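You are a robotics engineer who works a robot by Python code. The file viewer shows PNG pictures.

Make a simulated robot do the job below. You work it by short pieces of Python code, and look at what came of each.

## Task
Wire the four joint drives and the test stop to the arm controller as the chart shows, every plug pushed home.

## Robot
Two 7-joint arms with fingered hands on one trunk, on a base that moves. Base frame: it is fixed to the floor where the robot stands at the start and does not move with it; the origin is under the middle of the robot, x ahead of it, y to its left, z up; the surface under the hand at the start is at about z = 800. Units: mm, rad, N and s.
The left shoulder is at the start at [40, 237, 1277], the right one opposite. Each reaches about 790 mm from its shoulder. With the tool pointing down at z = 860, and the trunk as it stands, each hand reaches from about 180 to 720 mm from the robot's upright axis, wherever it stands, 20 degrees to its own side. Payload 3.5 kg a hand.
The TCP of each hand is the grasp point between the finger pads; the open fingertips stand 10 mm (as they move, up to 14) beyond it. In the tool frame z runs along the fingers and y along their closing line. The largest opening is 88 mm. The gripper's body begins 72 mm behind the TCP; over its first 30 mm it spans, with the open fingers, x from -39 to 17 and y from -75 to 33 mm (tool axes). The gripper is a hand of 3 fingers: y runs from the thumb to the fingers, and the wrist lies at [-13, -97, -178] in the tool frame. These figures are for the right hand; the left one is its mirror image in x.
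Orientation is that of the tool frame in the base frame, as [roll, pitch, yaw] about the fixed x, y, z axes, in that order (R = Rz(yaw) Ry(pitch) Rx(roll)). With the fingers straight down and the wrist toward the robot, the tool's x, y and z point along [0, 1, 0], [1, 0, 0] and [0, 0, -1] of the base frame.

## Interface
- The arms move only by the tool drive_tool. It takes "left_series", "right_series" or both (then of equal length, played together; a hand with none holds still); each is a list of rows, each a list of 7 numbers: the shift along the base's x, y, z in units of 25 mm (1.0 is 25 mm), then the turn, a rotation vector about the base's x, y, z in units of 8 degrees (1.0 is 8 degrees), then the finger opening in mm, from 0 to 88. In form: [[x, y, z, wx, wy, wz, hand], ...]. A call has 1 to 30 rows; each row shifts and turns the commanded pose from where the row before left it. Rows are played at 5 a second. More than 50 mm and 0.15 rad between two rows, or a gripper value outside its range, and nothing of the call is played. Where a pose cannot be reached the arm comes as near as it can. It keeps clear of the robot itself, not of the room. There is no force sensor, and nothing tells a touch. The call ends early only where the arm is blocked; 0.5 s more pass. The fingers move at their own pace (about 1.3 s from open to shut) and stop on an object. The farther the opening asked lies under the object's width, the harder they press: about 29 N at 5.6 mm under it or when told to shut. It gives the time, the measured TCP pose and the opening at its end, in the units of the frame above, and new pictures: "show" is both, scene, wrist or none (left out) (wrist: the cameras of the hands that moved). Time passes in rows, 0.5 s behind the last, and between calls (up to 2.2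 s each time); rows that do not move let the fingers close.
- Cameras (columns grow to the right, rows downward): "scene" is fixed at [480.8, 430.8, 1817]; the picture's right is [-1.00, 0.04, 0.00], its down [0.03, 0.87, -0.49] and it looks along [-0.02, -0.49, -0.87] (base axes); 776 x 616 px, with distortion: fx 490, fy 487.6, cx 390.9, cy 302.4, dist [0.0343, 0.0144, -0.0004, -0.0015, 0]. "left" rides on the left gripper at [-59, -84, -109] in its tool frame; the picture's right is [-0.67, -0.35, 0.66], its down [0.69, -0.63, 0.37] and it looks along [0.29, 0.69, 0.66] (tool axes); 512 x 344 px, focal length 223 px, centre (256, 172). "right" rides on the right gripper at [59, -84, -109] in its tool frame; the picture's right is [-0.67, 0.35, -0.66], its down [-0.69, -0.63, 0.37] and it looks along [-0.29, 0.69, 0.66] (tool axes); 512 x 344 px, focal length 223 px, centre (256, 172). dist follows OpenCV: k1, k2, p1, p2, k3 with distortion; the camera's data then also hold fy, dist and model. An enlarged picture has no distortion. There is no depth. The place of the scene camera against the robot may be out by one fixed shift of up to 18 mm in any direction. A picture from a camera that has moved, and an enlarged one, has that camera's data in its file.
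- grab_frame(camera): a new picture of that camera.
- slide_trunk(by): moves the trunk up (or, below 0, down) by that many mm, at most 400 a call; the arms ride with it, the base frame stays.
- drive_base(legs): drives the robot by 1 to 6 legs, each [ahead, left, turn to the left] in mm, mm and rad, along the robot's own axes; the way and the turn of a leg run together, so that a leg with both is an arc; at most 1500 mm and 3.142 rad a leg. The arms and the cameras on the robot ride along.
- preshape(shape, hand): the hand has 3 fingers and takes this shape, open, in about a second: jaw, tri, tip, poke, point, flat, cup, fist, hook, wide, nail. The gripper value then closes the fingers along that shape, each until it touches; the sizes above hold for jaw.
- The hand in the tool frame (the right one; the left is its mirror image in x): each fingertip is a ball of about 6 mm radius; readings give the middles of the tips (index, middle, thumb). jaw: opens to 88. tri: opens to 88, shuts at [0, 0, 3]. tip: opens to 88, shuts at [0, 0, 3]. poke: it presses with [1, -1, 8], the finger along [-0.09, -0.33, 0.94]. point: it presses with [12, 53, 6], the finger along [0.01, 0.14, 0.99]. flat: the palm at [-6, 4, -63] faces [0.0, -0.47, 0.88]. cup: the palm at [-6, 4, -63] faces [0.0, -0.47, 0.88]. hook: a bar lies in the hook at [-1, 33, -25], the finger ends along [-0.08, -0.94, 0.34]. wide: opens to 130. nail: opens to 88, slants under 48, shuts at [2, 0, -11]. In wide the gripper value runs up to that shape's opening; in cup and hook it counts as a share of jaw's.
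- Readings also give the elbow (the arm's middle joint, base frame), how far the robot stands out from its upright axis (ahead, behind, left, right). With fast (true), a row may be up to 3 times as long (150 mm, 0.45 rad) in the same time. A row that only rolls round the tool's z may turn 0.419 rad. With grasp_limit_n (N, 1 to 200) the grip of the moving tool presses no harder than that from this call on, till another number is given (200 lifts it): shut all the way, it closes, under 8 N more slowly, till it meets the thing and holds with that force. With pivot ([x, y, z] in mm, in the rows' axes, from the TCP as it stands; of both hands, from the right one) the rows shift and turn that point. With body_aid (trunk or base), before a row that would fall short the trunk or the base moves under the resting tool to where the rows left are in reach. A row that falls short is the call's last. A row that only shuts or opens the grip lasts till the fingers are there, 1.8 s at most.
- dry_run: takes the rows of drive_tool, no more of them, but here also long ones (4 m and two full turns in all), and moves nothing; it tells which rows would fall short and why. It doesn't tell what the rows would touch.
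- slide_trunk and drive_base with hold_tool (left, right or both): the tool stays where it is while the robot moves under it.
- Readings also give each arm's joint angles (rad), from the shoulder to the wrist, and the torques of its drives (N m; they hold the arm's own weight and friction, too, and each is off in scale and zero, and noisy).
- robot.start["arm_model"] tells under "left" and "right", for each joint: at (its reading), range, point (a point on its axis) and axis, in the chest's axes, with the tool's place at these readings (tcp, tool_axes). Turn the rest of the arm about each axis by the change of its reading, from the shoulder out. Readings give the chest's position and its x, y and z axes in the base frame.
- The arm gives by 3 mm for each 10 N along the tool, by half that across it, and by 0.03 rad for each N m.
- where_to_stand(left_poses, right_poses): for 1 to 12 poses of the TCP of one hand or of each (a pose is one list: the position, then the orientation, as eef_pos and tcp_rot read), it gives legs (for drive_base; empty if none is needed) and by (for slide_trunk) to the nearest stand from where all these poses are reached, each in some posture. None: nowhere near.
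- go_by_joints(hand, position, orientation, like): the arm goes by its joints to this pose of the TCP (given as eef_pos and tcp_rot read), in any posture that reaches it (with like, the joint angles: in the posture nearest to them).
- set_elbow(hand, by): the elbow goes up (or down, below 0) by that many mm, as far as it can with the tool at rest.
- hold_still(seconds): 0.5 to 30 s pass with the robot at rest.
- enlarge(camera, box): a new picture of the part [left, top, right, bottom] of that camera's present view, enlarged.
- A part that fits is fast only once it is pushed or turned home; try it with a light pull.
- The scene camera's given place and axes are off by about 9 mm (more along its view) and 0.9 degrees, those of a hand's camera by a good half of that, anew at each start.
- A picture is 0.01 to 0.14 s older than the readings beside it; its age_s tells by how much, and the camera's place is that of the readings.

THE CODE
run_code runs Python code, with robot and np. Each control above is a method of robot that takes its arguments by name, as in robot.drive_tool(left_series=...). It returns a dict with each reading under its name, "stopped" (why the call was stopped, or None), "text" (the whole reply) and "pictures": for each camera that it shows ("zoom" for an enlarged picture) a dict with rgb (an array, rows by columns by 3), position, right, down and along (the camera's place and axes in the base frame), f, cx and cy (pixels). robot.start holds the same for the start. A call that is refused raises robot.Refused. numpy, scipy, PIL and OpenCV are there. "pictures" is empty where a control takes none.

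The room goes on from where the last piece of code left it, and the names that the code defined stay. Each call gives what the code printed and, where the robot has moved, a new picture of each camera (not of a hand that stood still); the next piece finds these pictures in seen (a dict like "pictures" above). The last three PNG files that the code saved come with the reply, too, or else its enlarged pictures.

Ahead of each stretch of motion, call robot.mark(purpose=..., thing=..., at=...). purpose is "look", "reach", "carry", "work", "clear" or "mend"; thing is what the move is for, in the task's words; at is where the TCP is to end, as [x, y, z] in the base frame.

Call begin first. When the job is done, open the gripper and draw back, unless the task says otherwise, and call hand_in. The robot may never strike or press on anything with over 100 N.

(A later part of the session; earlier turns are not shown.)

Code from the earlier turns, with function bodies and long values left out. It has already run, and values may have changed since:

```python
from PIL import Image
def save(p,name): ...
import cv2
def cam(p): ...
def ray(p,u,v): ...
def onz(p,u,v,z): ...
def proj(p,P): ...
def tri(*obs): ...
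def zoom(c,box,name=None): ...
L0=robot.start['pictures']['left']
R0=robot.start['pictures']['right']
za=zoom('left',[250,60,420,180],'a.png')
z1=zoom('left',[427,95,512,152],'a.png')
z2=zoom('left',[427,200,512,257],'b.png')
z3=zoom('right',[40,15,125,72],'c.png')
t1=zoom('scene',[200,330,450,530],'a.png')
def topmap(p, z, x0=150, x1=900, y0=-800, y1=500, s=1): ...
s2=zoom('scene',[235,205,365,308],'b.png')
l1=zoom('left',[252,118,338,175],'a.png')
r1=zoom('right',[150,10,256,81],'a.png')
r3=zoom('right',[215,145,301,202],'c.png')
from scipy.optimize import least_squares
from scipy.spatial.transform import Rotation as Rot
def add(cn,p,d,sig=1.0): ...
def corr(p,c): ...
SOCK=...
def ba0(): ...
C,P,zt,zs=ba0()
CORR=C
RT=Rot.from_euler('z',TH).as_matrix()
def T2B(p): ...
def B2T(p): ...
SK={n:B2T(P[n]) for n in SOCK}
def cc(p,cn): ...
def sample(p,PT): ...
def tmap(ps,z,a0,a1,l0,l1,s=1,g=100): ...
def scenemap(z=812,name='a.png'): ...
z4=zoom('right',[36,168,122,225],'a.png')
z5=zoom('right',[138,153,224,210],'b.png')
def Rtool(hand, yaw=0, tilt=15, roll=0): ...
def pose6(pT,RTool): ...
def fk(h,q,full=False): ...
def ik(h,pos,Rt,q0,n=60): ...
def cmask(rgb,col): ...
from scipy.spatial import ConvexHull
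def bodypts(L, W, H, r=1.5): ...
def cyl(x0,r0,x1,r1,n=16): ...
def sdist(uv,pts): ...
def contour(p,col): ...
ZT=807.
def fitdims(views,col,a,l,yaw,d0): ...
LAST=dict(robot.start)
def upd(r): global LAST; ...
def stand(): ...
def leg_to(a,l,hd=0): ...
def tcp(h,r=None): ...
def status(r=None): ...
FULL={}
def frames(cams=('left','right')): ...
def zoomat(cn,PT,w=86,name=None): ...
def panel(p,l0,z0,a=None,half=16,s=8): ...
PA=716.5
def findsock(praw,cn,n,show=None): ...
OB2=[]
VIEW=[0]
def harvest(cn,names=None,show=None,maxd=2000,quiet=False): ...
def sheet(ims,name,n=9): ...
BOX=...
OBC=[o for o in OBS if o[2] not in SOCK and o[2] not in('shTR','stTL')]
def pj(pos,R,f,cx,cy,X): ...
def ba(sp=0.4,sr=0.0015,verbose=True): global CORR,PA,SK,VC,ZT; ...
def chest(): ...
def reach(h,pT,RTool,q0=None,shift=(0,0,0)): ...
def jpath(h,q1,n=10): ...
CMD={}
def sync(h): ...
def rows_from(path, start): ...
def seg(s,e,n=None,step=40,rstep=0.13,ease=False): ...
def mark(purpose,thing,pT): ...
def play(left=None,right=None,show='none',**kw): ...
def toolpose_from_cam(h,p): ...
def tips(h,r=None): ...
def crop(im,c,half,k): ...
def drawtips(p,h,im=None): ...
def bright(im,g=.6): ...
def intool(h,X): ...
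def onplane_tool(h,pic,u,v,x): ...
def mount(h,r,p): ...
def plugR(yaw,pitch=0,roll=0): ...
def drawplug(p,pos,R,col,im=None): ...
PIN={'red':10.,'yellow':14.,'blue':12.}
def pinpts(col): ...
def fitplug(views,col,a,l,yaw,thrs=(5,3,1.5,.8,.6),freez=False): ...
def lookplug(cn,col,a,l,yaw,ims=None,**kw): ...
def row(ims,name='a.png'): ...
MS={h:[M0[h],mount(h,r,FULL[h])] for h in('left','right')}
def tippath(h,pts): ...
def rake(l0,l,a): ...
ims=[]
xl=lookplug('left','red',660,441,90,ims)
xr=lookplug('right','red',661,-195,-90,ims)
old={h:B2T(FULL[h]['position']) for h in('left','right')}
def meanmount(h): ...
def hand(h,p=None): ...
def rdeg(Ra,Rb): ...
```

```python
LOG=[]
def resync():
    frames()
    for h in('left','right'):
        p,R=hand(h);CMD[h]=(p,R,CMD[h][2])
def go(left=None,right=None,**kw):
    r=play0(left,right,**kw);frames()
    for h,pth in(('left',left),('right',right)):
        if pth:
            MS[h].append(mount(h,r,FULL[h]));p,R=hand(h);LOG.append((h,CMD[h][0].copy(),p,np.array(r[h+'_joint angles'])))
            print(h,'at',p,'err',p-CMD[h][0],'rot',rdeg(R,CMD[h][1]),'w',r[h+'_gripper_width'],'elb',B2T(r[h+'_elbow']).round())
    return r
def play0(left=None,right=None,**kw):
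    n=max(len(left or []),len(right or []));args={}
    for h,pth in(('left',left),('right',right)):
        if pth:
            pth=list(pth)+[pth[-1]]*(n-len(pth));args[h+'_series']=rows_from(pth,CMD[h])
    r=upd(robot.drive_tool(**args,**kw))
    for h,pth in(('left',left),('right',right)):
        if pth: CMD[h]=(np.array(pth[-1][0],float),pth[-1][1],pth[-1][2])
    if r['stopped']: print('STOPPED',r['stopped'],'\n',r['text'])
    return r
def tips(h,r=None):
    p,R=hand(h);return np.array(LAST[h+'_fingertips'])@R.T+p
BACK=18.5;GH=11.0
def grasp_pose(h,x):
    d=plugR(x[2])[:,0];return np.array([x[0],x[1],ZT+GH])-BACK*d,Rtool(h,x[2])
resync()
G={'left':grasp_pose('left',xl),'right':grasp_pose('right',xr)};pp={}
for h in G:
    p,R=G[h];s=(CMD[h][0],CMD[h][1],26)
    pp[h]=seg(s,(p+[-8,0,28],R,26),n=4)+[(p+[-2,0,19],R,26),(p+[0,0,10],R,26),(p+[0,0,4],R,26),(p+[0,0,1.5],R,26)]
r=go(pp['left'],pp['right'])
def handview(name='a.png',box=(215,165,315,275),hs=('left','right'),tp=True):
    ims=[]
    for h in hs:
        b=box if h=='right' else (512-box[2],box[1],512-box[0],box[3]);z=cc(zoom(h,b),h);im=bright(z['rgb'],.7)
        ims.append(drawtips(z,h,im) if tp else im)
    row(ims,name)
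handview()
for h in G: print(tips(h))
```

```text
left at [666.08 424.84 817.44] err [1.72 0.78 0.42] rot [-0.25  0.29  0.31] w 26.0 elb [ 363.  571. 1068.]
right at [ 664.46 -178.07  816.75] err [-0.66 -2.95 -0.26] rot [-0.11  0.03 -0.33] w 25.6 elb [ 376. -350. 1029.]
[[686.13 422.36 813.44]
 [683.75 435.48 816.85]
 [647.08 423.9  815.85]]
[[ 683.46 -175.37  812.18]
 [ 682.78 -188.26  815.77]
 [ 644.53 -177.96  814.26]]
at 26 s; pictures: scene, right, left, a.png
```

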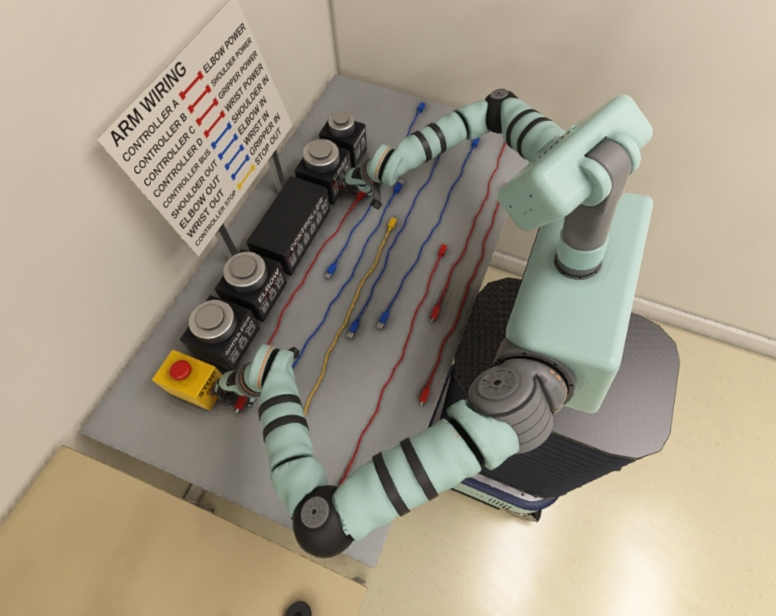

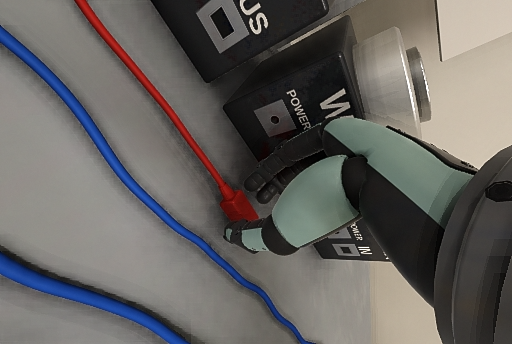

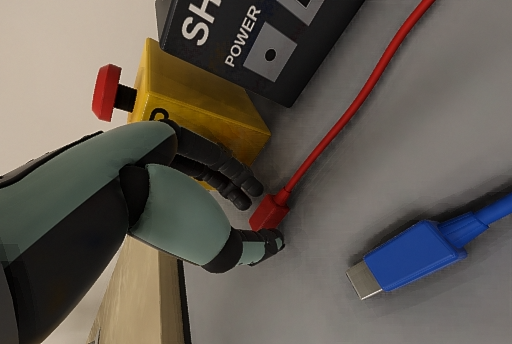

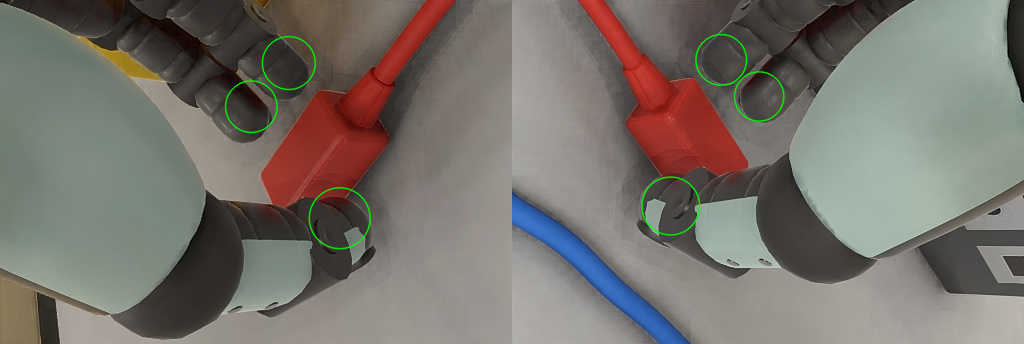

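```python
for h in('left','right'): harvest(h)
def fittip(h,ims=None):
    b=(232,165,292,215) if h=='right' else (220,168,280,218)
    zr=zoom(h,b);z=cc(zr,h);g=cv2.GaussianBlur(np.asarray(z['rgb']).astype(np.float32).mean(2),(0,0),1)
    im=bright(z['rgb'],.7).copy();out=[];T=tips(h);p,R=hand(h)
    for i in(0,1):
        X=T2B(T[i]);c=proj(z,X)[0];rad=6*z['f']/((X-z['position'])@z['along'])
        dirv=proj(z,T2B(T[i]+R@[0,-3,3.5]))[0]-c;a0=np.arctan2(dirv[1],dirv[0]);c2=c.copy()
        for it in range(3):
            pts=[]
            for a in a0+np.radians(np.arange(-80,81,4)):
                rs=np.arange(.5*rad,1.6*rad,.5);xy=c2+np.outer(rs,[np.cos(a),np.sin(a)])
                v=cv2.remap(g,xy[:,0].astype(np.float32)[None],xy[:,1].astype(np.float32)[None],cv2.INTER_LINEAR)[0];d=np.gradient(v);k=d.argmax()
                if d[k]>2: pts.append(xy[k])
            pts=np.array(pts);s=least_squares(lambda x:np.r_[np.linalg.norm(pts-x[:2],axis=1)-x[2],(x[2]-rad)*.5],np.r_[c2,rad],loss='cauchy',f_scale=1.);c2=s.x[:2]
        for q in pts: cv2.circle(im,tuple(int(v) for v in q),1,(255,255,0),-1)
        cv2.circle(im,tuple(int(v*16) for v in c2),int(s.x[2]*16),(0,255,0),1,cv2.LINE_AA,4);cv2.drawMarker(im,tuple(int(v) for v in c),(255,0,255),cv2.MARKER_CROSS,8)
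        print(h,i,'resid mm',(c2-c)/rad*6,'radius',round(s.x[2]/rad*6,2),LAST[h+'_fingertips'][i]);out.append((cam(zr),c2,np.array(LAST[h+'_fingertips'][i])))
    if ims is not None: ims.append(im)
    return out
ims=[];TL=fittip('left',ims);TR=fittip('right',ims);row(ims)
frames(('scene',))
h1c=cc(zoom('scene',[170,335,300,438]),'scene');h2c=cc(zoom('scene',[305,125,435,228]),'scene')
row([crop(drawtips(h1c,'left',bright(h1c['rgb'])),(390,360),100,3),crop(drawtips(h2c,'right',bright(h2c['rgb'])),(330,380),100,3)],'b.png')
ims=[];x1=lookplug('left','red',*xl,ims,thrs=(2,1,.6));x2=lookplug('right','red',*xr,ims,thrs=(2,1,.6))
for h in('left','right'): print(h,meanmount(h)[0],np.std([m[0] for m in MS[h]],0))
```

```text
left {'SH_P': [-0.4, -0.6]}
right {'BUS': [0.8, -0.5], 'WR_P': [1.1, -0.5], 'GR_IN': [2.2, -0.6]}
left 0 resid mm [-1.37  2.59] radius 5.89 [-5.0, 19.8, 2.7]
left 1 resid mm [-1.8   2.47] radius 5.99 [8.7, 18.5, 2.8]
right 0 resid mm [1.18 0.09] radius 5.68 [4.9, 18.8, 3.4]
right 1 resid mm [1.22 0.5 ] radius 5.88 [-8.5, 18.9, 3.3]
left red [661.87 439.68  95.45] sd 0.11 n 300
right red [ 659.19 -191.59  -96.56] sd 0.12 n 264
left [ -58.42  -83.24 -109.02] [0.36 0.72 0.77]
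right [  57.84  -84.62 -108.23] [1.44 0.97 0.82]
at 26 s; pictures: a.png, b.png
```

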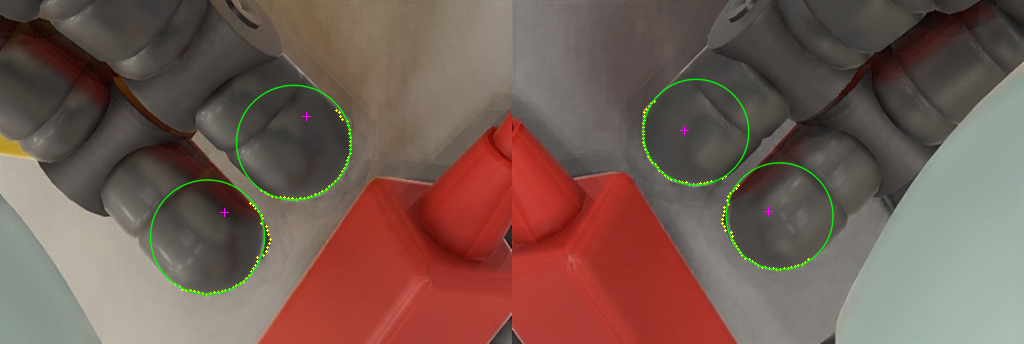

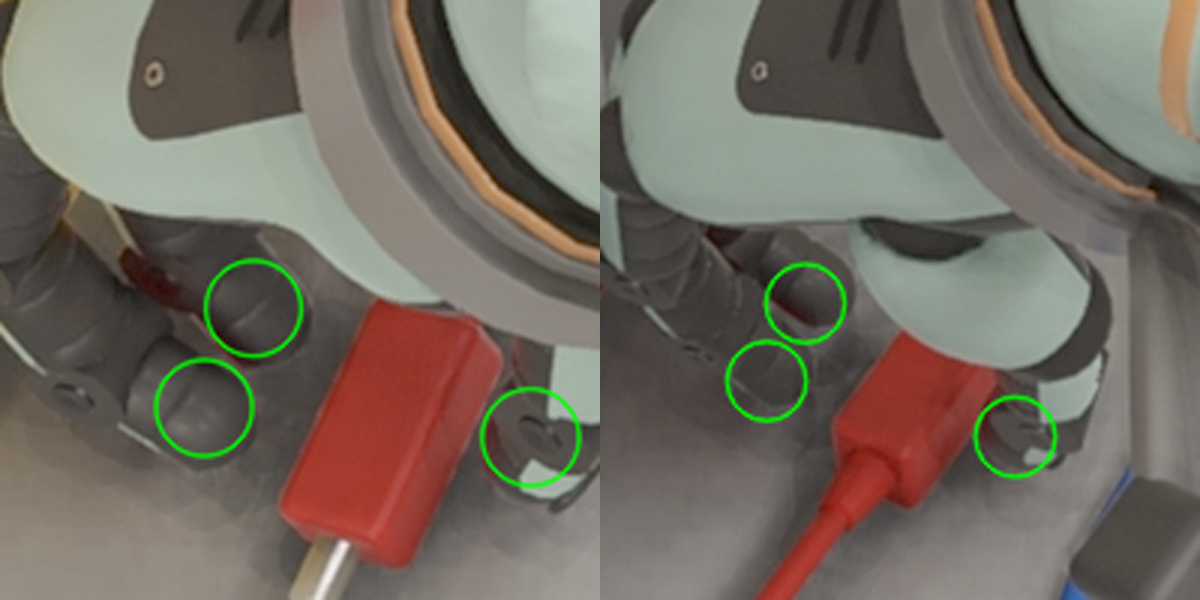

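```python
TIPOBS=[('left',)+t for t in TL]+[('right',)+t for t in TR]
def ba(sp=0.4,sr=0.001,verbose=True):
    global CORR,SK,ZT,PA,VC
    cn3=['scene','left','right'];cnames=sorted({o[2] for o in OBC});views=sorted({o[1] for o in OB2 if o[0]!='scene'})
    v0={'left':min(o[1] for o in OB2 if o[0]=='left' and abs(o[2]['position'][2]-L0['position'][2])<.5),'right':min(o[1] for o in OB2 if o[0]=='right' and abs(o[2]['position'][2]-R0['position'][2])<.5)}
    al=[(o[0],o[1],o[2],o[3],o[4],o[5],None) for o in OB2]+[(o[0],v0.get(o[0],-1),o[1],o[2],o[3],o[4],o[5]) for o in OBC]
    al+=[(o[0],-1,o[1],'tip%d'%i,o[2][0],o[2][1],0.7*o[1]['f']/160) for i,o in enumerate(TIPOBS)]
    XT=np.array([T2B(hand(o[0],o[1])[0]+hand(o[0],o[1])[1]@o[3]) for o in TIPOBS])
    pos=np.array([o[2]['position'] for o in al]);R=np.array([np.stack([o[2]['right'],o[2]['down'],o[2]['along']],1) for o in al]);U,_,Vt=np.linalg.svd(R);R=U@Vt
    f,cx,cy=[np.array([o[2][k] for o in al]) for k in('f','cx','cy')];uv=np.array([[o[4],o[5]] for o in al])
    ci=np.array([cn3.index(o[0]) for o in al]);vi=np.array([views.index(o[1]) if o[1] in views else len(views) for o in al])
    names=SOCK+cnames+['tip%d'%i for i in range(len(TIPOBS))];pi=np.array([names.index(o[3]) for o in al])
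    sg=np.array([(1.0 if o[0]=='scene' else .6) if o[6] is None else o[6] for o in al])
    k6=np.array([1,1,1,.01,.01,.01]);nv=len(views)
    def un(x):
        C=x[:18].reshape(3,6)*k6;a0,sl,zs,pitch,zt=x[18:23];bl=x[23:29];ba_=x[29:35];V=np.vstack([x[35:35+6*nv].reshape(-1,6)*k6,np.zeros(6)]);Pc=x[35+6*nv:].reshape(-1,3)
        S=np.array([[a0+ba_[BOX[n][0]]+sl*(bl[BOX[n][0]]-pitch*BOX[n][1])/1000,bl[BOX[n][0]]-pitch*BOX[n][1],zs] for n in SOCK])
        return C,S,V,Pc,zt,pitch,ba_
    def res(x):
        C,S,V,Pc,zt,pitch,ba_=un(x);X=np.vstack([T2B(S),Pc,XT])[pi];c=C[ci]+V[vi]
        p2=pos+np.einsum('nij,nj->ni',R,c[:,:3]);R2=R@Rot.from_rotvec(c[:,3:]).as_matrix()
        q,dep=pj(p2,R2,f,cx,cy,X);s=np.sqrt(sg**2+(0.05*f/dep)**2)
        r=[((q-uv)/s[:,None]).ravel(),C[0]/[9,9,12,.009,.009,.009],(C[1:]/[3,3,4,.005,.005,.005]).ravel(),(V[:-1]/[sp,sp,sp,sr,sr,sr]).ravel(),ba_/.1,[(pitch-34)/.05]]
        r.append([(Pc[i,2]-zt)/.7 for i,n in enumerate(cnames) if n[2]=='B'])
        return np.concatenate(r)
    x0=np.r_[np.ravel([CORR[c]/k6 for c in cn3]),PA,0,SK['A'][2],34,ZT,[SK[n][1] for n in SOCK if BOX[n][1]==0],np.zeros(6+6*nv),np.ravel([P[n] for n in cnames])]
    s=least_squares(res,x0,loss='soft_l1',f_scale=2.);C,S,V,Pc,zt,pitch,ba_=un(s.x)
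    CORR=dict(zip(cn3,C));SK=dict(zip(SOCK,S));ZT=zt;PA=s.x[18];VC=dict(zip(views,V))
    sd=np.sqrt(np.diag(np.linalg.inv(s.jac.T@s.jac)))
    print('cost',round(s.cost,1),'dof',len(s.fun)-len(s.x),'a0,slope,zs,pitch,zt',s.x[18:23],'sd',sd[18:23],'l',s.x[23:29],'sd',round(sd[26],2))
    if verbose:
        for c in cn3: print(c,CORR[c][:3],np.degrees(CORR[c][3:]),'sd',sd[6*cn3.index(c):6*cn3.index(c)+6])
        print('view corr rms',V[:-1,:3].std(),np.degrees(V[:-1,3:].std()))
ba()
ims=[];x1=lookplug('left','red',*x1,ims,thrs=(3,2,1,.6));x2=lookplug('right','red',*x2,ims,thrs=(3,2,1,.6));x3=lookplug('scene','red',*x1,ims,thrs=(3,2,1,.6));x4=lookplug('scene','red',*x2,ims,thrs=(3,2,1,.6));row(ims)
for h in G: print(tips(h))
```

```text
cost 24.3 dof 165 a0,slope,zs,pitch,zt [718.07   2.12 835.98  33.99 801.61] sd [0.67 1.31 0.66 0.03 0.95] l [ 430.8   349.89  219.85   85.87 -150.06 -287.15] sd 0.44
scene [-1.18 -2.18  8.25] [-1.   -0.    0.55] sd [5.14 3.9  2.02 0.3  0.45 0.26]
left [1.97 0.39 6.4 ] [-0.43  0.04  0.25] sd [0.48 0.52 0.82 0.16 0.14 0.13]
right [ 1.26  3.02 -1.4 ] [-0.12  0.2   0.13] sd [0.53 0.52 0.68 0.14 0.14 0.11]
view corr rms 0.2645780445620084 0.025937706494116843
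left red [665.2  439.79  95.36] sd 0.11 n 287
right red [ 661.06 -192.89  -96.5 ] sd 0.11 n 256
scene red [666.44 441.99  93.14] sd 0.25 n 200
scene red [ 661.19 -193.99  -98.69] sd 0.24 n 106
[[686.13 422.36 813.44]
 [683.75 435.48 816.85]
 [647.08 423.9  815.85]]
[[ 683.46 -175.37  812.18]
 [ 682.78 -188.26  815.77]
 [ 644.53 -177.96  814.26]]
at 26 s; pictures: a.png
```

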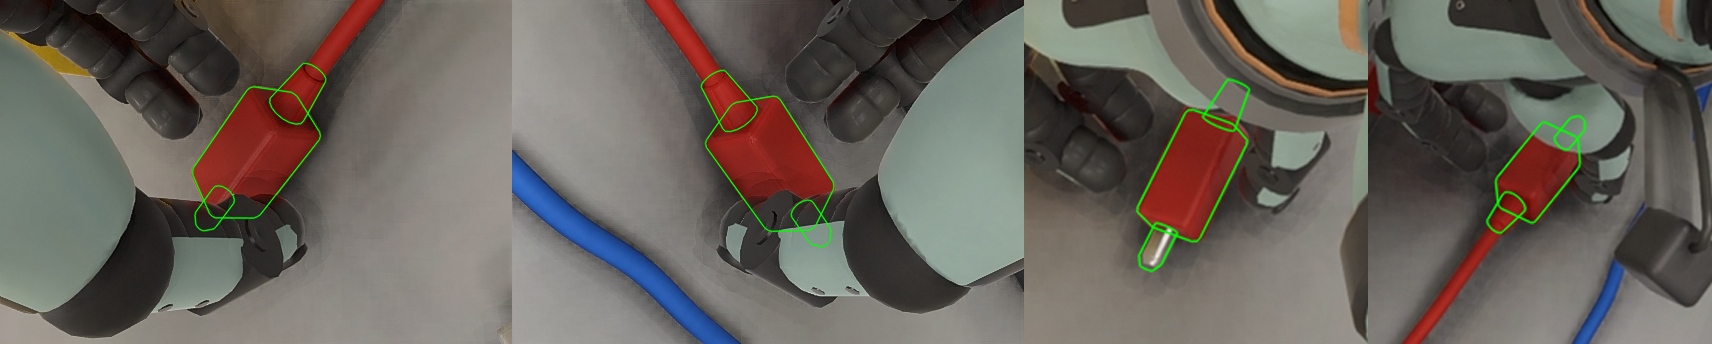

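```python
GH=10.5
def relmove(h,pT,R=None,w=None):
    # command so that the measured pose goes to (pT,R)
    p,Rm=hand(h);Rn=CMD[h][1] if R is None else R@Rm.T@CMD[h][1]
    return (CMD[h][0]+np.array(pT,float)-p,Rn,CMD[h][2] if w is None else w)
G={'left':grasp_pose('left',[665.5,440.5,94.7]),'right':grasp_pose('right',[661.1,-193.3,-97])};pp={}
for h in G:
    e=relmove(h,*G[h],22);pp[h]=seg(CMD[h],e,n=2)+[e,(e[0],e[1],5),(e[0],e[1],5)]
r=go(pp['left'],pp['right'])
for h in G: print(h,hand(h)[0]-G[h][0],LAST[h+'_fingertips'],tips(h)[:,2]-ZT)
frames(('scene',))
ims=[];x1=lookplug('left','red',*x1,ims,thrs=(3,2,1,.6));x2=lookplug('right','red',*x2,ims,thrs=(3,2,1,.6));x3=lookplug('scene','red',*x1,ims,thrs=(3,2,1,.6));x4=lookplug('scene','red',*x2,ims,thrs=(3,2,1,.6));row(ims)
```

```text
left at [666.25 421.43 813.23] err [0.95 0.15 1.54] rot [-0.31  0.21  0.33] w 9.7 elb [ 364.  568. 1065.]
right at [ 662.39 -175.32  811.85] err [-1.62 -3.32 -0.52] rot [-0.09 -0.01 -0.22] w 9.4 elb [ 379. -343. 1026.]
left [-0.76 -0.63  1.12] [[-4.8, 9.8, 3.2], [7.4, 10.1, 3.2], [0.2, -9.7, 1.2]] [ 7.3  10.45 10.5 ]
right [-0.96 -0.38 -0.26] [[3.5, 11.1, 1.6], [-11.0, 8.7, 2.7], [1.0, -9.7, 2.0]] [ 7.8  10.48  8.04]
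left red [663.5  439.75  99.33] sd 0.18 n 174
right red [ 655.51 -192.92 -108.97] sd 0.22 n 205
scene red [663.71 441.3  102.4 ] sd 0.26 n 145
scene red [ 657.53 -194.11 -108.43] sd 0.15 n 52
at 28 s; pictures: scene, right, left, a.png
```

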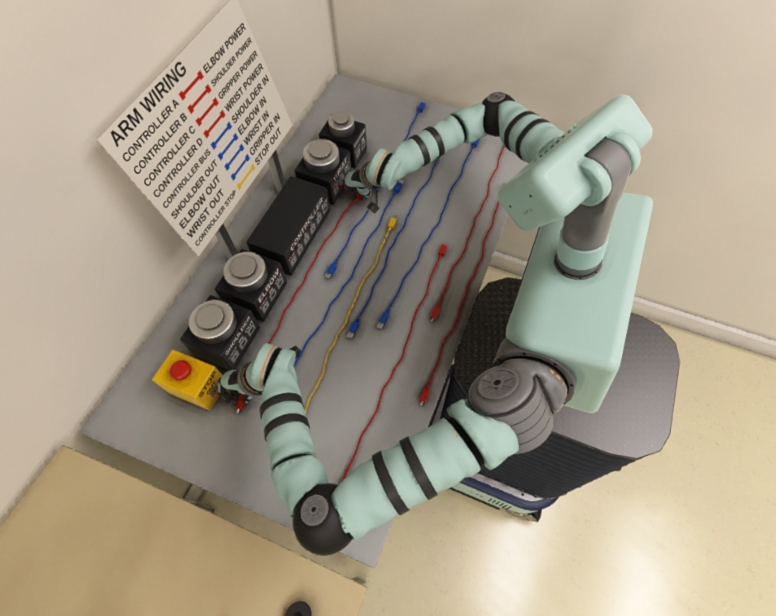

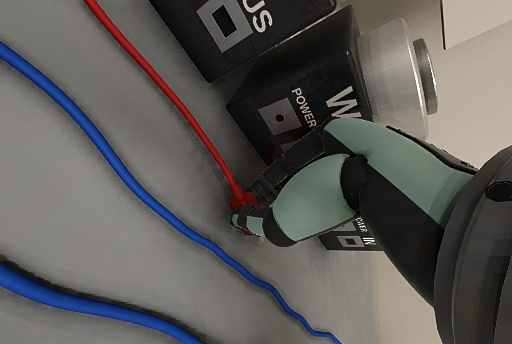

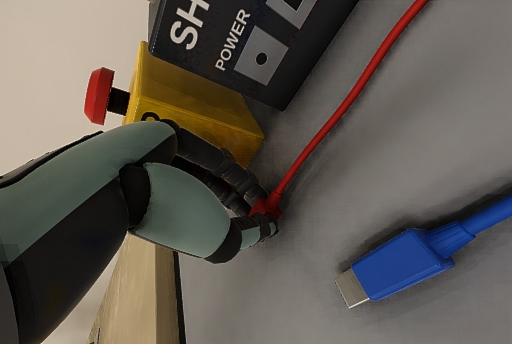

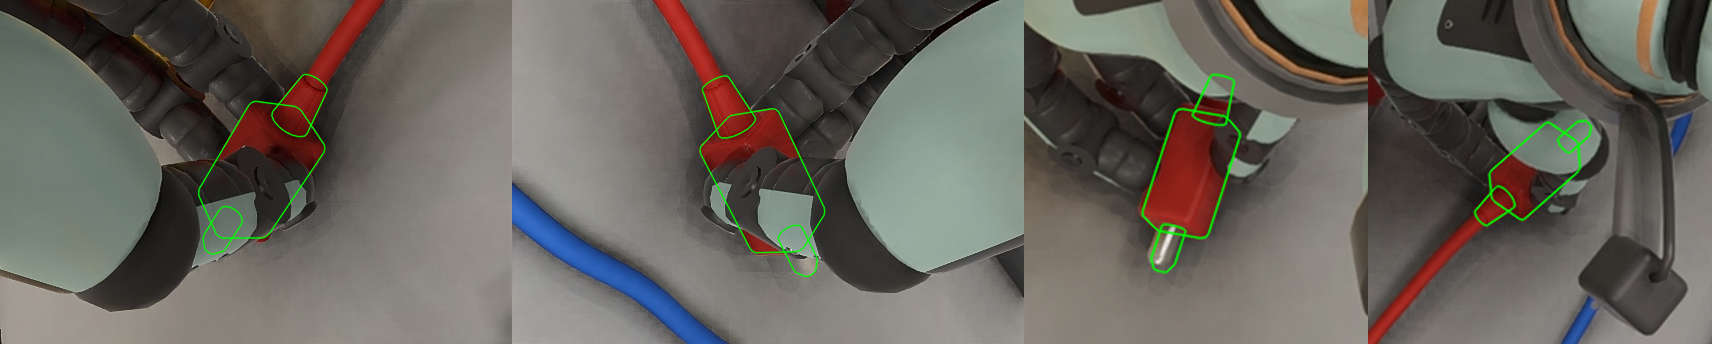

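```python
zb2=cc(zoom('left',[325,195,505,320]),'left');zb2s=cc(zoomat('scene',[606,372,808]),'scene')
def contour(p,col):
    a=cv2.GaussianBlur(np.asarray(p['rgb']).astype(np.float32),(0,0),.6);r,g,b=a[...,0],a[...,1],a[...,2]
    if col=='red': s=(r-np.maximum(g,b))/(r+25)-0.40
    elif col=='blue': s=(b-r)/(b+25)-0.35
    else: s=np.minimum((np.minimum(r,g*1.25)-b)/(r+25)-0.5,(g-.55*r)/(r+25)*3)
    m=(cv2.resize(s,None,fx=2,fy=2,interpolation=cv2.INTER_LINEAR)>0).astype(np.uint8)
    m=cv2.morphologyEx(m,cv2.MORPH_CLOSE,np.ones((5,5),np.uint8));m=cv2.morphologyEx(m,cv2.MORPH_OPEN,np.ones((5,5),np.uint8))
    cs,_=cv2.findContours(m,cv2.RETR_EXTERNAL,cv2.CHAIN_APPROX_NONE)
    if not cs: return np.zeros((0,2))
    c=(np.vstack([x[:,0] for x in cs])-0.5)/2
    H,W=s.shape;return c[(c[:,0]>1)&(c[:,0]<W-2)&(c[:,1]>1)&(c[:,1]<H-2)][::2]
def fitdims2(views,col,init):
    cs=[contour(p,col) for p in views];nv=len(views)
    def parts(x): return bodypts(x[0],x[1],x[2],x[3]),cyl(-x[0],x[4],-x[0]-x[6],x[5],24)
    def pr(x,i,pts): return proj(views[i],T2B(pts@plugR(x[9+3*i]).T+[x[7+3*i],x[8+3*i],ZT+x[2]/2]))
    x=np.r_[27,13.2,13.2,1.5,4,2.8,10,np.ravel(init)].astype(float)
    def dist(x,i,c): b,t=parts(x);return np.minimum(sdist(pr(x,i,b),c),sdist(pr(x,i,t),c))
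    for thr in(4,2,1,.7,.5):
        sel=[]
        for i in range(nv):
            sc=views[i]['f']/((T2B([x[7+3*i],x[8+3*i],ZT+6])-views[i]['position'])@views[i]['along'])
            d=dist(x,i,cs[i])/sc;dc=sdist(pr(x,i,cyl(-x[0]-x[6]+.5,2.6,-x[0]-x[6]-15,3)),cs[i])/sc;dp=sdist(pr(x,i,pinpts(col)),cs[i])/sc
            sel.append((cs[i][(abs(d)<thr)&(dc>0)&(dp>.5)],sc))
        s=least_squares(lambda x:np.r_[np.concatenate([dist(x,i,sel[i][0])/sel[i][1] for i in range(nv)]),(x[6]-10)*3],x,loss='soft_l1',f_scale=.2);x=s.x
    print(col,x[:7],x[7:].reshape(-1,3).round(1).tolist(),np.std(s.fun));return x
z4c,z5c,z1c,z2c,z3c=cc(z4,'right'),cc(z5,'right'),cc(z1,'left'),cc(z2,'left'),cc(z3,'right')
xb=fitdims2([zb2,z1c,z2c,z3c],'blue',[[607,384,88],[635,74,90],[468,147,88],[468,146,88]])
xr_=fitdims2([z4c,cc(l1,'left'),cc(r3,'right')],'red',[[406,-108,-90],[698,442,90],[699,-195,-90]])
xy=fitdims2([z5c,cc(t1,'scene')],'yellow',[[553,-137,-88],[532,500,92]])
DIM=tuple(xb[:3])
def big(p,x,col,i=0):
    q=dict(p);q['rgb']=cv2.resize(np.asarray(p['rgb']).astype(np.uint8),None,fx=2,fy=2,interpolation=cv2.INTER_CUBIC);q['f']=p['f']*2;q['cx']=p['cx']*2+.5;q['cy']=p['cy']*2+.5
    pos=np.array([x[7+3*i],x[8+3*i],ZT+x[2]/2]);R=plugR(x[9+3*i]);im=drawplug(q,pos,R,col);return crop(im,proj(q,T2B(pos))[0],200,1)
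row([big(zb2,xb,'blue'),big(z2c,xb,'blue',2),big(z4c,xr_,'red'),big(z5c,xy,'yellow')])
```

```text
blue [27.2  13.31 13.51  1.27  4.44  2.9  10.09] [[607.1, 383.9, 87.6], [634.6, 73.2, 89.8], [467.7, 147.2, 87.6], [467.3, 146.1, 87.9]] 0.10672146567332136
red [27.59 13.55 14.34  1.92  4.47  2.89 10.  ] [[405.6, -109.1, -89.9], [698.4, 442.0, 90.2], [698.4, -196.2, -88.9]] 0.09069959771842522
yellow [27.44 13.87 13.42  1.87  4.42  2.82 10.03] [[551.8, -138.4, -88.1], [533.2, 500.3, 91.6]] 0.12558884665148173
at 28 s; pictures: a.png
```

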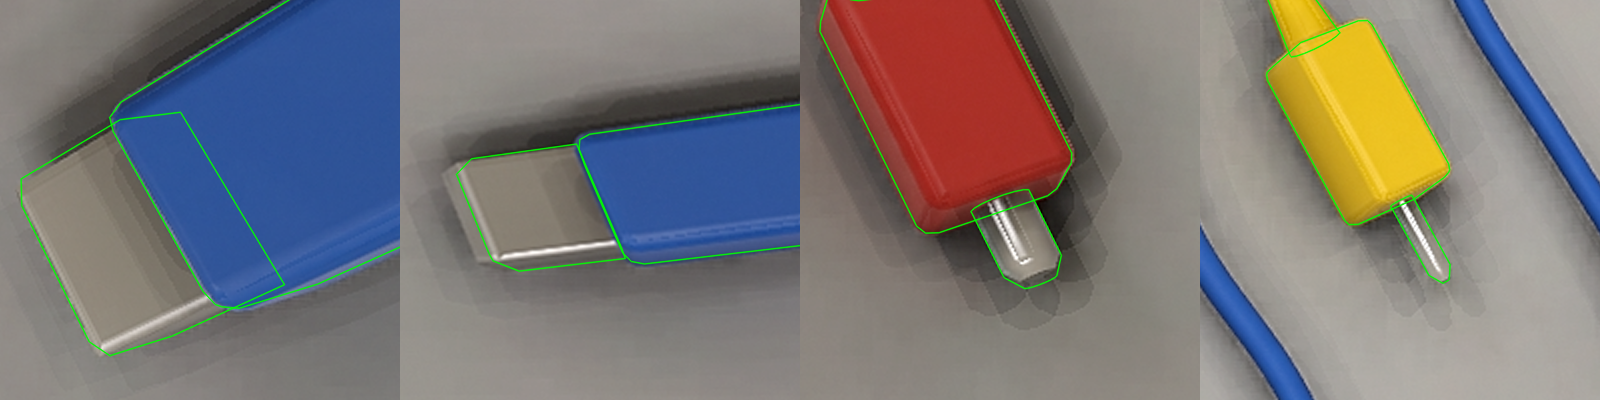

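```python
DIM=(27.2,13.3,13.4);PIN['blue']=13.2;PA=SK['A'][0]
BP=bodypts(*DIM,1.4);BO=cyl(-DIM[0],4.43,-DIM[0]-10,2.87,24)
def drawplug(p,pos,R,col,im=None):
    im=np.ascontiguousarray(bright(p['rgb'],.8)) if im is None else im
    for pts in [BP,BO,pinpts(col)]:
        uv=proj(p,T2B(pts@R.T+pos));hh=uv[ConvexHull(uv).vertices]
        cv2.polylines(im,[(hh*16).astype(np.int32)],True,(0,255,0),1,cv2.LINE_AA,4)
    return im
def score(rgb,col):
    a=cv2.GaussianBlur(np.asarray(rgb).astype(np.float32),(0,0),.6);r,g,b=a[...,0],a[...,1],a[...,2]
    if col=='red': return (r-np.maximum(g,b))/(r+25)-0.40
    if col=='blue': return (b-r)/(b+25)-0.35
    return np.minimum((np.minimum(r,g*1.25)-b)/(r+25)-0.5,(g-.55*r)/(r+25)*3)
def contn(p,col):
    c=contour(p,col)
    if len(c)==0: return c,c
    m=cv2.GaussianBlur((score(p['rgb'],col)>0).astype(np.float32),(0,0),2);gy,gx=np.gradient(m);i=np.round(c).astype(int)
    n=-np.stack([gx[i[:,1],i[:,0]],gy[i[:,1],i[:,0]]],1);return c,n/(np.linalg.norm(n,axis=1)[:,None]+1e-9)
def sdn(uv,pts):
    eq=ConvexHull(uv).equations;D=pts@eq[:,:2].T+eq[:,2];k=D.argmax(1);return D[np.arange(len(pts)),k],eq[k,:2]
def fit6(views,col,pos,R,sig,thrs=(3,2,1.2,.8,.5),pts=()):
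    # sig: prior sd of (x,y,z in plug axes, roll,pitch,yaw deg); pts: (view, point in plug frame, u, v)
    cs=[contn(p,col) for p in views];pos=np.array(pos,float);sig=np.array(sig,float)
    def po(x): return pos+R@x[:3],R@Rot.from_rotvec(np.radians(x[3:])).as_matrix()
    def pr(x,p,Q): t,Rr=po(x);return proj(p,T2B(Q@Rr.T+t))
    x=np.zeros(6);CORD=cyl(-DIM[0]-9.3,2.7,-DIM[0]-30,4)
    for thr in thrs:
        sel=[]
        for p,(c,n) in zip(views,cs):
            sc=p['f']/((T2B(pos)-p['position'])@p['along'])
            if len(c)==0: sel.append((c,c,sc));continue
            d1,n1=sdn(pr(x,p,BP),c);d2,n2=sdn(pr(x,p,BO),c);dc=sdist(pr(x,p,CORD),c)/sc;dp=sdist(pr(x,p,pinpts(col)),c)/sc
            b=d1<d2;d=np.where(b,d1,d2)/sc;nn=np.where(b[:,None],n1,n2)
            ok=(abs(d)<thr)&((nn*n).sum(1)>.87)&(b|(dc>0))&(dp>.3)
            sel.append((c[ok&b],c[ok&~b],sc))
        def res(x):
            r=[]
            for p,(c1,c2,sc) in zip(views,sel):
                k=1/sc/max(.12,.5/sc)/np.sqrt(sc*2.5)
                if len(c1): r.append(sdist(pr(x,p,BP),c1)*k)
                if len(c2): r.append(sdist(pr(x,p,BO),c2)*k)
            r=np.concatenate(r) if r else np.zeros(0);f=max(.35,thr*.6);r=np.sign(r)*f*np.sqrt(np.log1p((r/f)**2))
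            ex=[(pr(x,p,np.array([Q],float))[0]-[u,v])/1.2 for p,Q,u,v in pts]
            return np.concatenate([r,x/sig]+ex)
        s=least_squares(res,x);x=s.x
    sd=np.sqrt(np.diag(np.linalg.inv(s.jac.T@s.jac)))
    return po(x)+(sd,[len(a)+len(b) for a,b,_ in sel])
def ypr(R): return Rot.from_matrix(R).as_euler('ZYX',degrees=True)
def viewof(cn,c,span=100):
    p=cc(FULL[cn],cn);dep=(T2B(c)-p['position'])@p['along'];u,v=proj(p,T2B(c))[0];H,W=p['rgb'].shape[:2]
    if dep<20 or not(0<u<W and 0<v<H): return None
    return cc(zoomat(cn,c,w=max(86,p['f']*span/dep)),cn)
def tile(p,pos,R,col,span=30,size=344,extra=None,draw=True):
    c=np.array(pos)-R[:,0]*9;u,v=proj(p,T2B(c))[0];sc=p['f']/((T2B(c)-p['position'])@p['along']);k=size/2/(span*sc)
    M=np.array([[k,0,size/2-k*u],[0,k,size/2-k*v]]);q=dict(p)
    q['rgb']=cv2.warpAffine(np.asarray(p['rgb']).astype(np.uint8),M,(size,size),flags=cv2.INTER_CUBIC);q['f']=p['f']*k;q['cx']=p['cx']*k+M[0,2];q['cy']=p['cy']*k+M[1,2]
    im=drawplug(q,pos,R,col) if draw else np.ascontiguousarray(bright(q['rgb'],.8))
    for X in extra or []:
        cv2.drawMarker(im,tuple(int(round(t)) for t in proj(q,T2B(X))[0]),(255,0,255),cv2.MARKER_CROSS,9)
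    return im
INH={}
def inhand_table(h,col,x,ims,cams=None):
    pos=np.array([x[0],x[1],ZT+DIM[2]/2]);R=plugR(x[2]);c=pos-R[:,0]*12
    vs=[v for v in(viewof(cn,c) for cn in cams or (h,'scene')) if v is not None]
    pos,R,sd,n=fit6(vs,col,pos,R,(3,3,.5,3,1.5,8));p,Rh=hand(h);INH[h]=(Rh.T@(pos-p),Rh.T@R)
    print(h,'plug',pos,'z-ZT',round(pos[2]-ZT,2),'ypr',ypr(R),'sd',sd,n,'| in tool',INH[h][0])
    ims+=[tile(v,pos,R,col) for v in vs]
ims=[];inhand_table('left','red',[663.6,440.3,101],ims);inhand_table('right','red',[656,-193,-108.7],ims);row(ims)
for nm,a,b in[('elbow cap centre',(s2,30,372),(r1,345,-5)),]:
    pass
zz=cc(zoom('scene',[140,230,320,420]),'scene');zac=cc(za,'left')
for nm,a,b in[('shoulder cap',(321,281),(122,116)),('stop button',(227,452),(22,198))]:
    t=tri((zz,*a),(zac,*b));print(nm,B2T(t[0]),t[1])
```

```text
left plug [664.77 441.22 807.44] z-ZT 5.83 ypr [99.66 -1.91  5.27] sd [0.11 0.16 0.27 1.03 0.74 0.65] [175, 124] | in tool [17.68  0.15 10.7 ]
right plug [ 655.81 -194.08  807.93] z-ZT 6.32 ypr [-109.26   -1.24    0.19] sd [0.22 0.26 0.26 1.7  0.87 0.9 ] [244, 12] | in tool [-17.75  -4.28   8.8 ]
shoulder cap [769.73 315.07 923.14] [0.1, 0.1]
stop button [768.84 431.1  907.19] [0.4, 0.4]
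at 28 s; pictures: a.png
```

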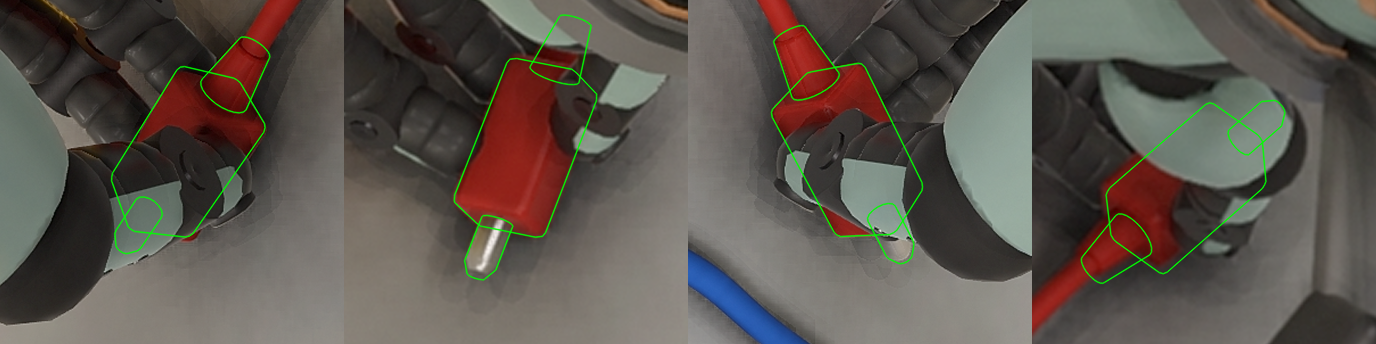

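```python
from scipy.interpolate import PchipInterpolator
def spline(start,wps,ns):
    # wps: list of (p,R,w); ns: rows per stretch
    allp=[start]+list(wps);t=np.r_[0,np.cumsum(ns)];R0_=start[1]
    V=np.array([np.r_[w[0],Rot.from_matrix(w[1]@R0_.T).as_rotvec(),w[2]] for w in allp])
    f=PchipInterpolator(t,V);out=[]
    for k in range(1,int(t[-1])+1):
        v=f(k);out.append((v[:3],Rot.from_rotvec(v[3:6]).as_matrix()@R0_,float(np.clip(v[6],0,88))))
    return out
def check(h,pth):
    rows=np.array(rows_from(pth,CMD[h]));return round(np.linalg.norm(rows[:,:3],axis=1).max()*25,1),round(np.radians(np.linalg.norm(rows[:,3:6],axis=1).max()*8),3),len(rows)
def set_inh(h,x):
    p,Rh=hand(h);INH[h]=(Rh.T@(np.array([x[0],x[1],ZT+DIM[2]/2])-p),Rh.T@plugR(x[2]))
def tool_for(h,pos,Rp=np.eye(3)):
    R=Rp@INH[h][1].T;return np.array(pos,float)-R@INH[h][0],R
def plug_now(h):
    p,R=hand(h);return p+R@INH[h][0],R@INH[h][1]
def rz(d): return Rot.from_euler('z',d,degrees=True).as_matrix()
def partial(R0_,R1,t): return Rot.from_rotvec(t*Rot.from_matrix(R1@R0_.T).as_rotvec()).as_matrix()@R0_
set_inh('left',[663.8,440.3,100]);set_inh('right',[655.8,-193.5,-109])
TGT={'left':'SH_P','right':'B'};COL='red';pp={}
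for h in TGT:
    pe,Re=tool_for(h,SK[TGT[h]]-[PIN[COL]+10,0,0]);e=relmove(h,pe,Re);s=CMD[h];w=s[2]
    pp[h]=spline(s,[(s[0]+[-4,0,28],partial(s[1],e[1],.02),w),(np.array([635,(s[0][1]+e[0][1])/2,885]),partial(s[1],e[1],.5),w),(e[0]+[-22,0,14],partial(s[1],e[1],.98),w),e],[3,8,8,4])
    print(h,e[0],check(h,pp[h]))
d=robot.dry_run(left_series=rows_from(pp['left'],CMD['left']),right_series=rows_from(pp['right'],CMD['right']));print(d['text'])
if 'short' not in d['text']:
    mark('carry','red lead to SHOULDER POWER and CONTROLLER B',pp['left'][-1][0])
    r=go(pp['left'],pp['right'])
```

```text
left [678.85 350.6  839.36] (np.float64(10.3), np.float64(0.134), 23)
right [680.37  21.53 840.04] (np.float64(17.3), np.float64(0.146), 23)
every row is in reach
left fingertips at the last pose, as now bent (base frame): [[756.0, 26.0, 836.0], [769.0, 19.0, 840.0], [770.0, 42.0, 838.0]]
right fingertips at the last pose, as now bent (base frame): [[625.0, -259.0, 838.0], [635.0, -263.0, 839.0], [621.0, -280.0, 838.0]]
left at [682.05 353.29 839.53] err [3.2  2.69 0.17] rot [ 0.33 -0.07  0.26] w 9.3 elb [ 382.  548. 1058.]
right at [677.19  19.25 841.69] err [-3.18 -2.28  1.65] rot [ 0.06  0.05 -0.13] w 7.9 elb [ 433. -263. 1023.]
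at 34 s; pictures: scene, right, left
```

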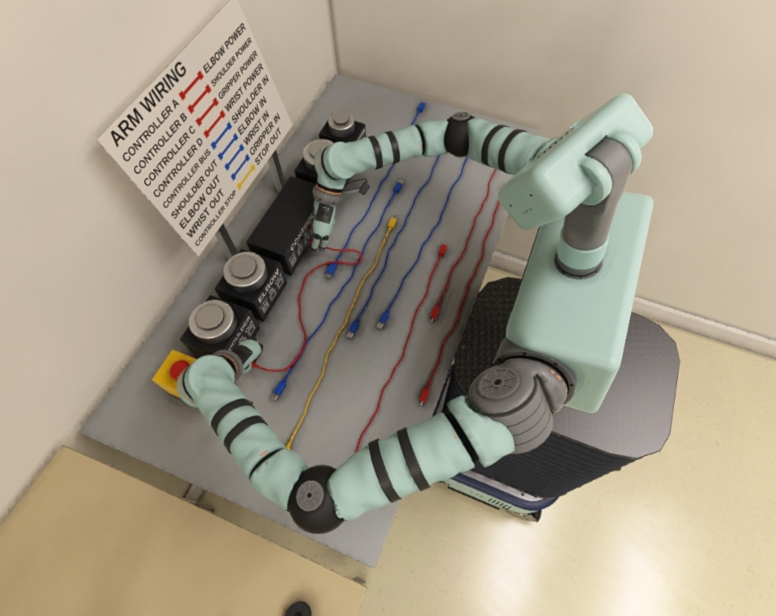

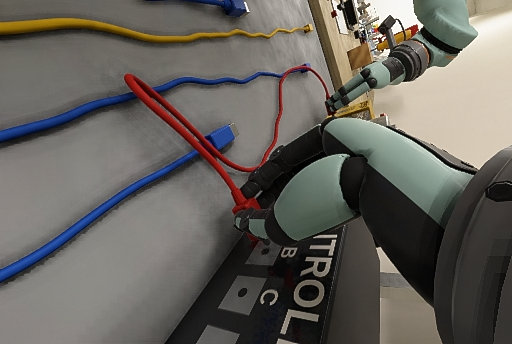

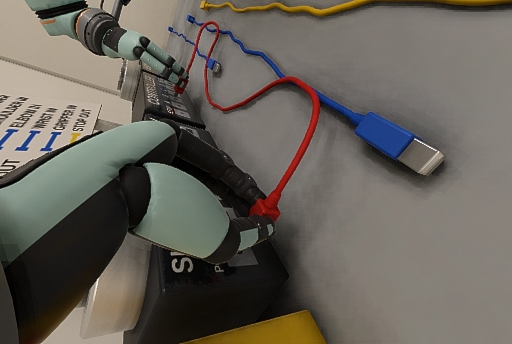

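```python
CURV={}
def recal(cams=('left','right'),quiet=True):
    for cn in cams:
        harvest(cn,quiet=quiet,maxd=520);CURV[cn]=(VIEW[0],np.array(FULL[cn]['position']))
    ba(verbose=not quiet)
def cc(p,cn):
    c=CORR[cn].copy()
    if cn in CURV and np.allclose(CURV[cn][1],p['position'],atol=.25) and CURV[cn][0] in VC: c=c+VC[CURV[cn][0]]
    return corr(p,c)
def measure(h,col,ims,cams=('left','right','scene'),sig=(2,2,2,6,5,6),thrs=(3,2,1.2,.8,.5),sock=None):
    pos,R=plug_now(h);c=pos-R[:,0]*9;cams=[h]+[x for x in cams if x!=h]
    vs=[v for v in(viewof(cn,c,80) for cn in cams) if v is not None]
    pos,R,sd,n=fit6(vs,col,pos,R,sig,thrs);p,Rh=hand(h);INH[h]=(Rh.T@(pos-p),Rh.T@R);sock=sock or TGT[h]
    print(h,sock,'front-sock',pos-SK[sock],'tip-sock',pos+R[:,0]*PIN[col]-SK[sock],'ypr',ypr(R),'sd',sd,n,'in tool',INH[h][0])
    ims.append(np.hstack([tile(v,pos,R,col,extra=[SK[sock]]) for v in vs]+[np.zeros((344,344,3),np.uint8)]*(len(cams)-len(vs))));VS[h]=vs
VS={}
frames(('scene',));recal(quiet=False)
print(LAST['left_fingertips'],LAST['right_fingertips'])
ims=[]
for h in TGT: measure(h,'red',ims,thrs=(4,3,2,1.2,.8,.5))
Image.fromarray(np.vstack(ims)).save('a.png')
```

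```text
left {'C_STOP': [3.7, 0.1], 'A': [4.2, 0.1], 'B': [4.6, 0.4], 'D': [5.1, 0.1]}
right {'B': [2.9, -1.7], 'C': [2.1, -1.7]}
cost 32.1 dof 177 a0,slope,zs,pitch,zt [717.6    3.69 836.34  34.   801.98] sd [0.4  1.13 0.55 0.03 0.86] l [ 430.47  349.47  219.44   85.43 -150.61 -287.66] sd 0.35
scene [-1.4  -2.35  7.57] [-1.01  0.03  0.63] sd [5.13 3.88 1.99 0.3  0.45 0.26]
left [1.72 0.13 5.88] [-0.37  0.06  0.32] sd [0.44 0.43 0.59 0.13 0.11 0.11]
right [ 1.51  3.77 -1.99] [-0.14  0.2   0.18] sd [0.47 0.5  0.47 0.13 0.12 0.1 ]
view corr rms 0.303767170922855 0.026848738900497725
[[-2.4, 9.2, 2.1], [8.2, 10.0, 3.0], [0.6, -10.7, 0.7]] [[5.9, 9.8, 2.5], [-9.8, 10.6, 4.4], [-2.2, -8.8, 1.5]]
left SH_P front-sock [-16.9    1.3   -2.56] tip-sock [-6.92  0.86 -2.83] ypr [-2.53  1.54  7.14] sd [0.08 0.25 0.11 1.44 0.24 0.5 ] [196, 163, 12] in tool [17.86  0.65 10.83]
right B front-sock [-14.15   2.63   2.35] tip-sock [-4.25  2.51  3.77] ypr [-0.7  -8.14 -5.52] sd [0.08 0.1  0.07 0.94 0.23 0.3 ] [222, 154, 40] in tool [-24.25  -4.77   9.52]
at 34 s; pictures: a.png
```

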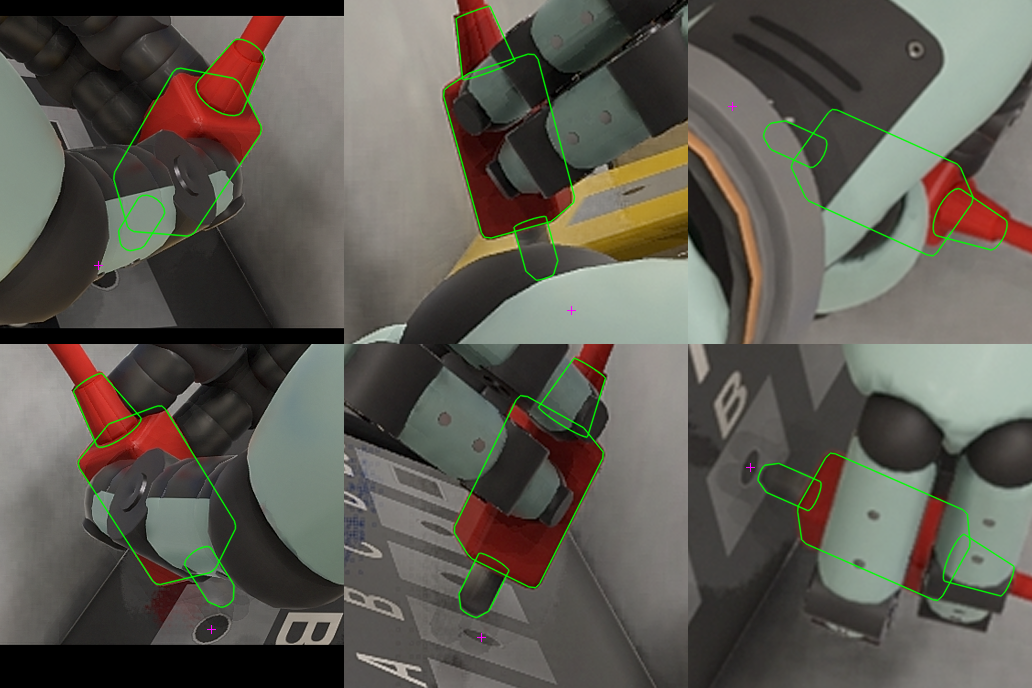

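```python
for v in sorted(VC): print(v,[o[0] for o in OB2 if o[1]==v][0],VC[v][:3],np.degrees(VC[v][3:]),[o[3] for o in OB2 if o[1]==v][:4])
def kind(n): return 'blue' if (n.endswith('_IN') or n=='BUS' or (n.endswith('_OUT') and n!='S_OUT')) else ('yellow' if n in('S_OUT','C_STOP') else 'red')
def panelview(p,n,half=28,s=6):
    c=SK[n];im,ok=panel(p,c[1],c[2],c[0],half,s);im=np.ascontiguousarray(bright(im,.7))
    def px(l,z): return (int(((c[1]+half-l)*s-.5)*16),int(((c[2]+half-z)*s-.5)*16))
    for m in SOCK:
        l,z=SK[m][1:]
        if abs(l-c[1])<half+12:
            cv2.rectangle(im,px(l+12,z+12),px(l-12,z-12),(0,255,0),1,cv2.LINE_AA,4)
            if kind(m)=='blue': cv2.rectangle(im,px(l+6.5,z+4.5),px(l-6.5,z-4.5),(0,255,0),1,cv2.LINE_AA,4)
            else: cv2.circle(im,px(l,z),int(16*s*(3.25 if kind(m)=='red' else 2.25)),(0,255,0),1,cv2.LINE_AA,4)
    return im
row([panelview(viewof('left',SK['SH_P'],110),'SH_P'),panelview(viewof('right',SK['B'],110),'B'),panelview(viewof('left',SK['B'],80),'B'),panelview(viewof('scene',SK['B'],80),'B')])
```

```text
1 left [ 0.06  0.81 -0.09] [-0.08  0.    0.03] ['S_OUT', 'EL_P', 'EL_IN', 'EL_OUT']
2 right [-0.09 -0.09 -0.02] [ 0.02 -0.02  0.  ] ['WR_IN', 'WR_OUT', 'GR_P', 'GR_IN']
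4 left [ 0.16 -0.04  0.12] [ 0.01  0.02 -0.  ] ['S_OUT', 'SH_P', 'SH_IN', 'SH_OUT']
5 right [ 0.35 -0.02 -0.13] [ 0.01  0.05 -0.02] ['EL_P', 'EL_IN', 'EL_OUT', 'C_STOP']
6 left [-0.38  0.03  0.16] [-0.01 -0.02 -0.02] ['SH_P', 'SH_IN']
7 right [-0.32 -0.5  -0.11] [ 0.03 -0.02  0.  ] ['D', 'BUS', 'WR_P']
8 left [ 0.32  0.08 -0.01] [-0.01  0.03 -0.  ] ['S_OUT', 'SH_P']
9 right [-0.36  0.18  0.42] [-0.02 -0.04  0.01] ['BUS', 'WR_P', 'GR_IN']
10 left [-0.19 -0.01  0.01] [ 0.   -0.01 -0.  ] ['SH_P']
11 right [ 0.47  0.4  -0.14] [-0.04  0.04  0.01] ['BUS', 'WR_P', 'GR_IN']
12 left [-0.2  -0.48 -0.16] [ 0.06 -0.03  0.01] ['C_STOP', 'A', 'B', 'D']
13 right [ 0.02  0.88 -0.03] [-0.04  0.    0.  ] ['B', 'C']
at 34 s; pictures: a.png
```

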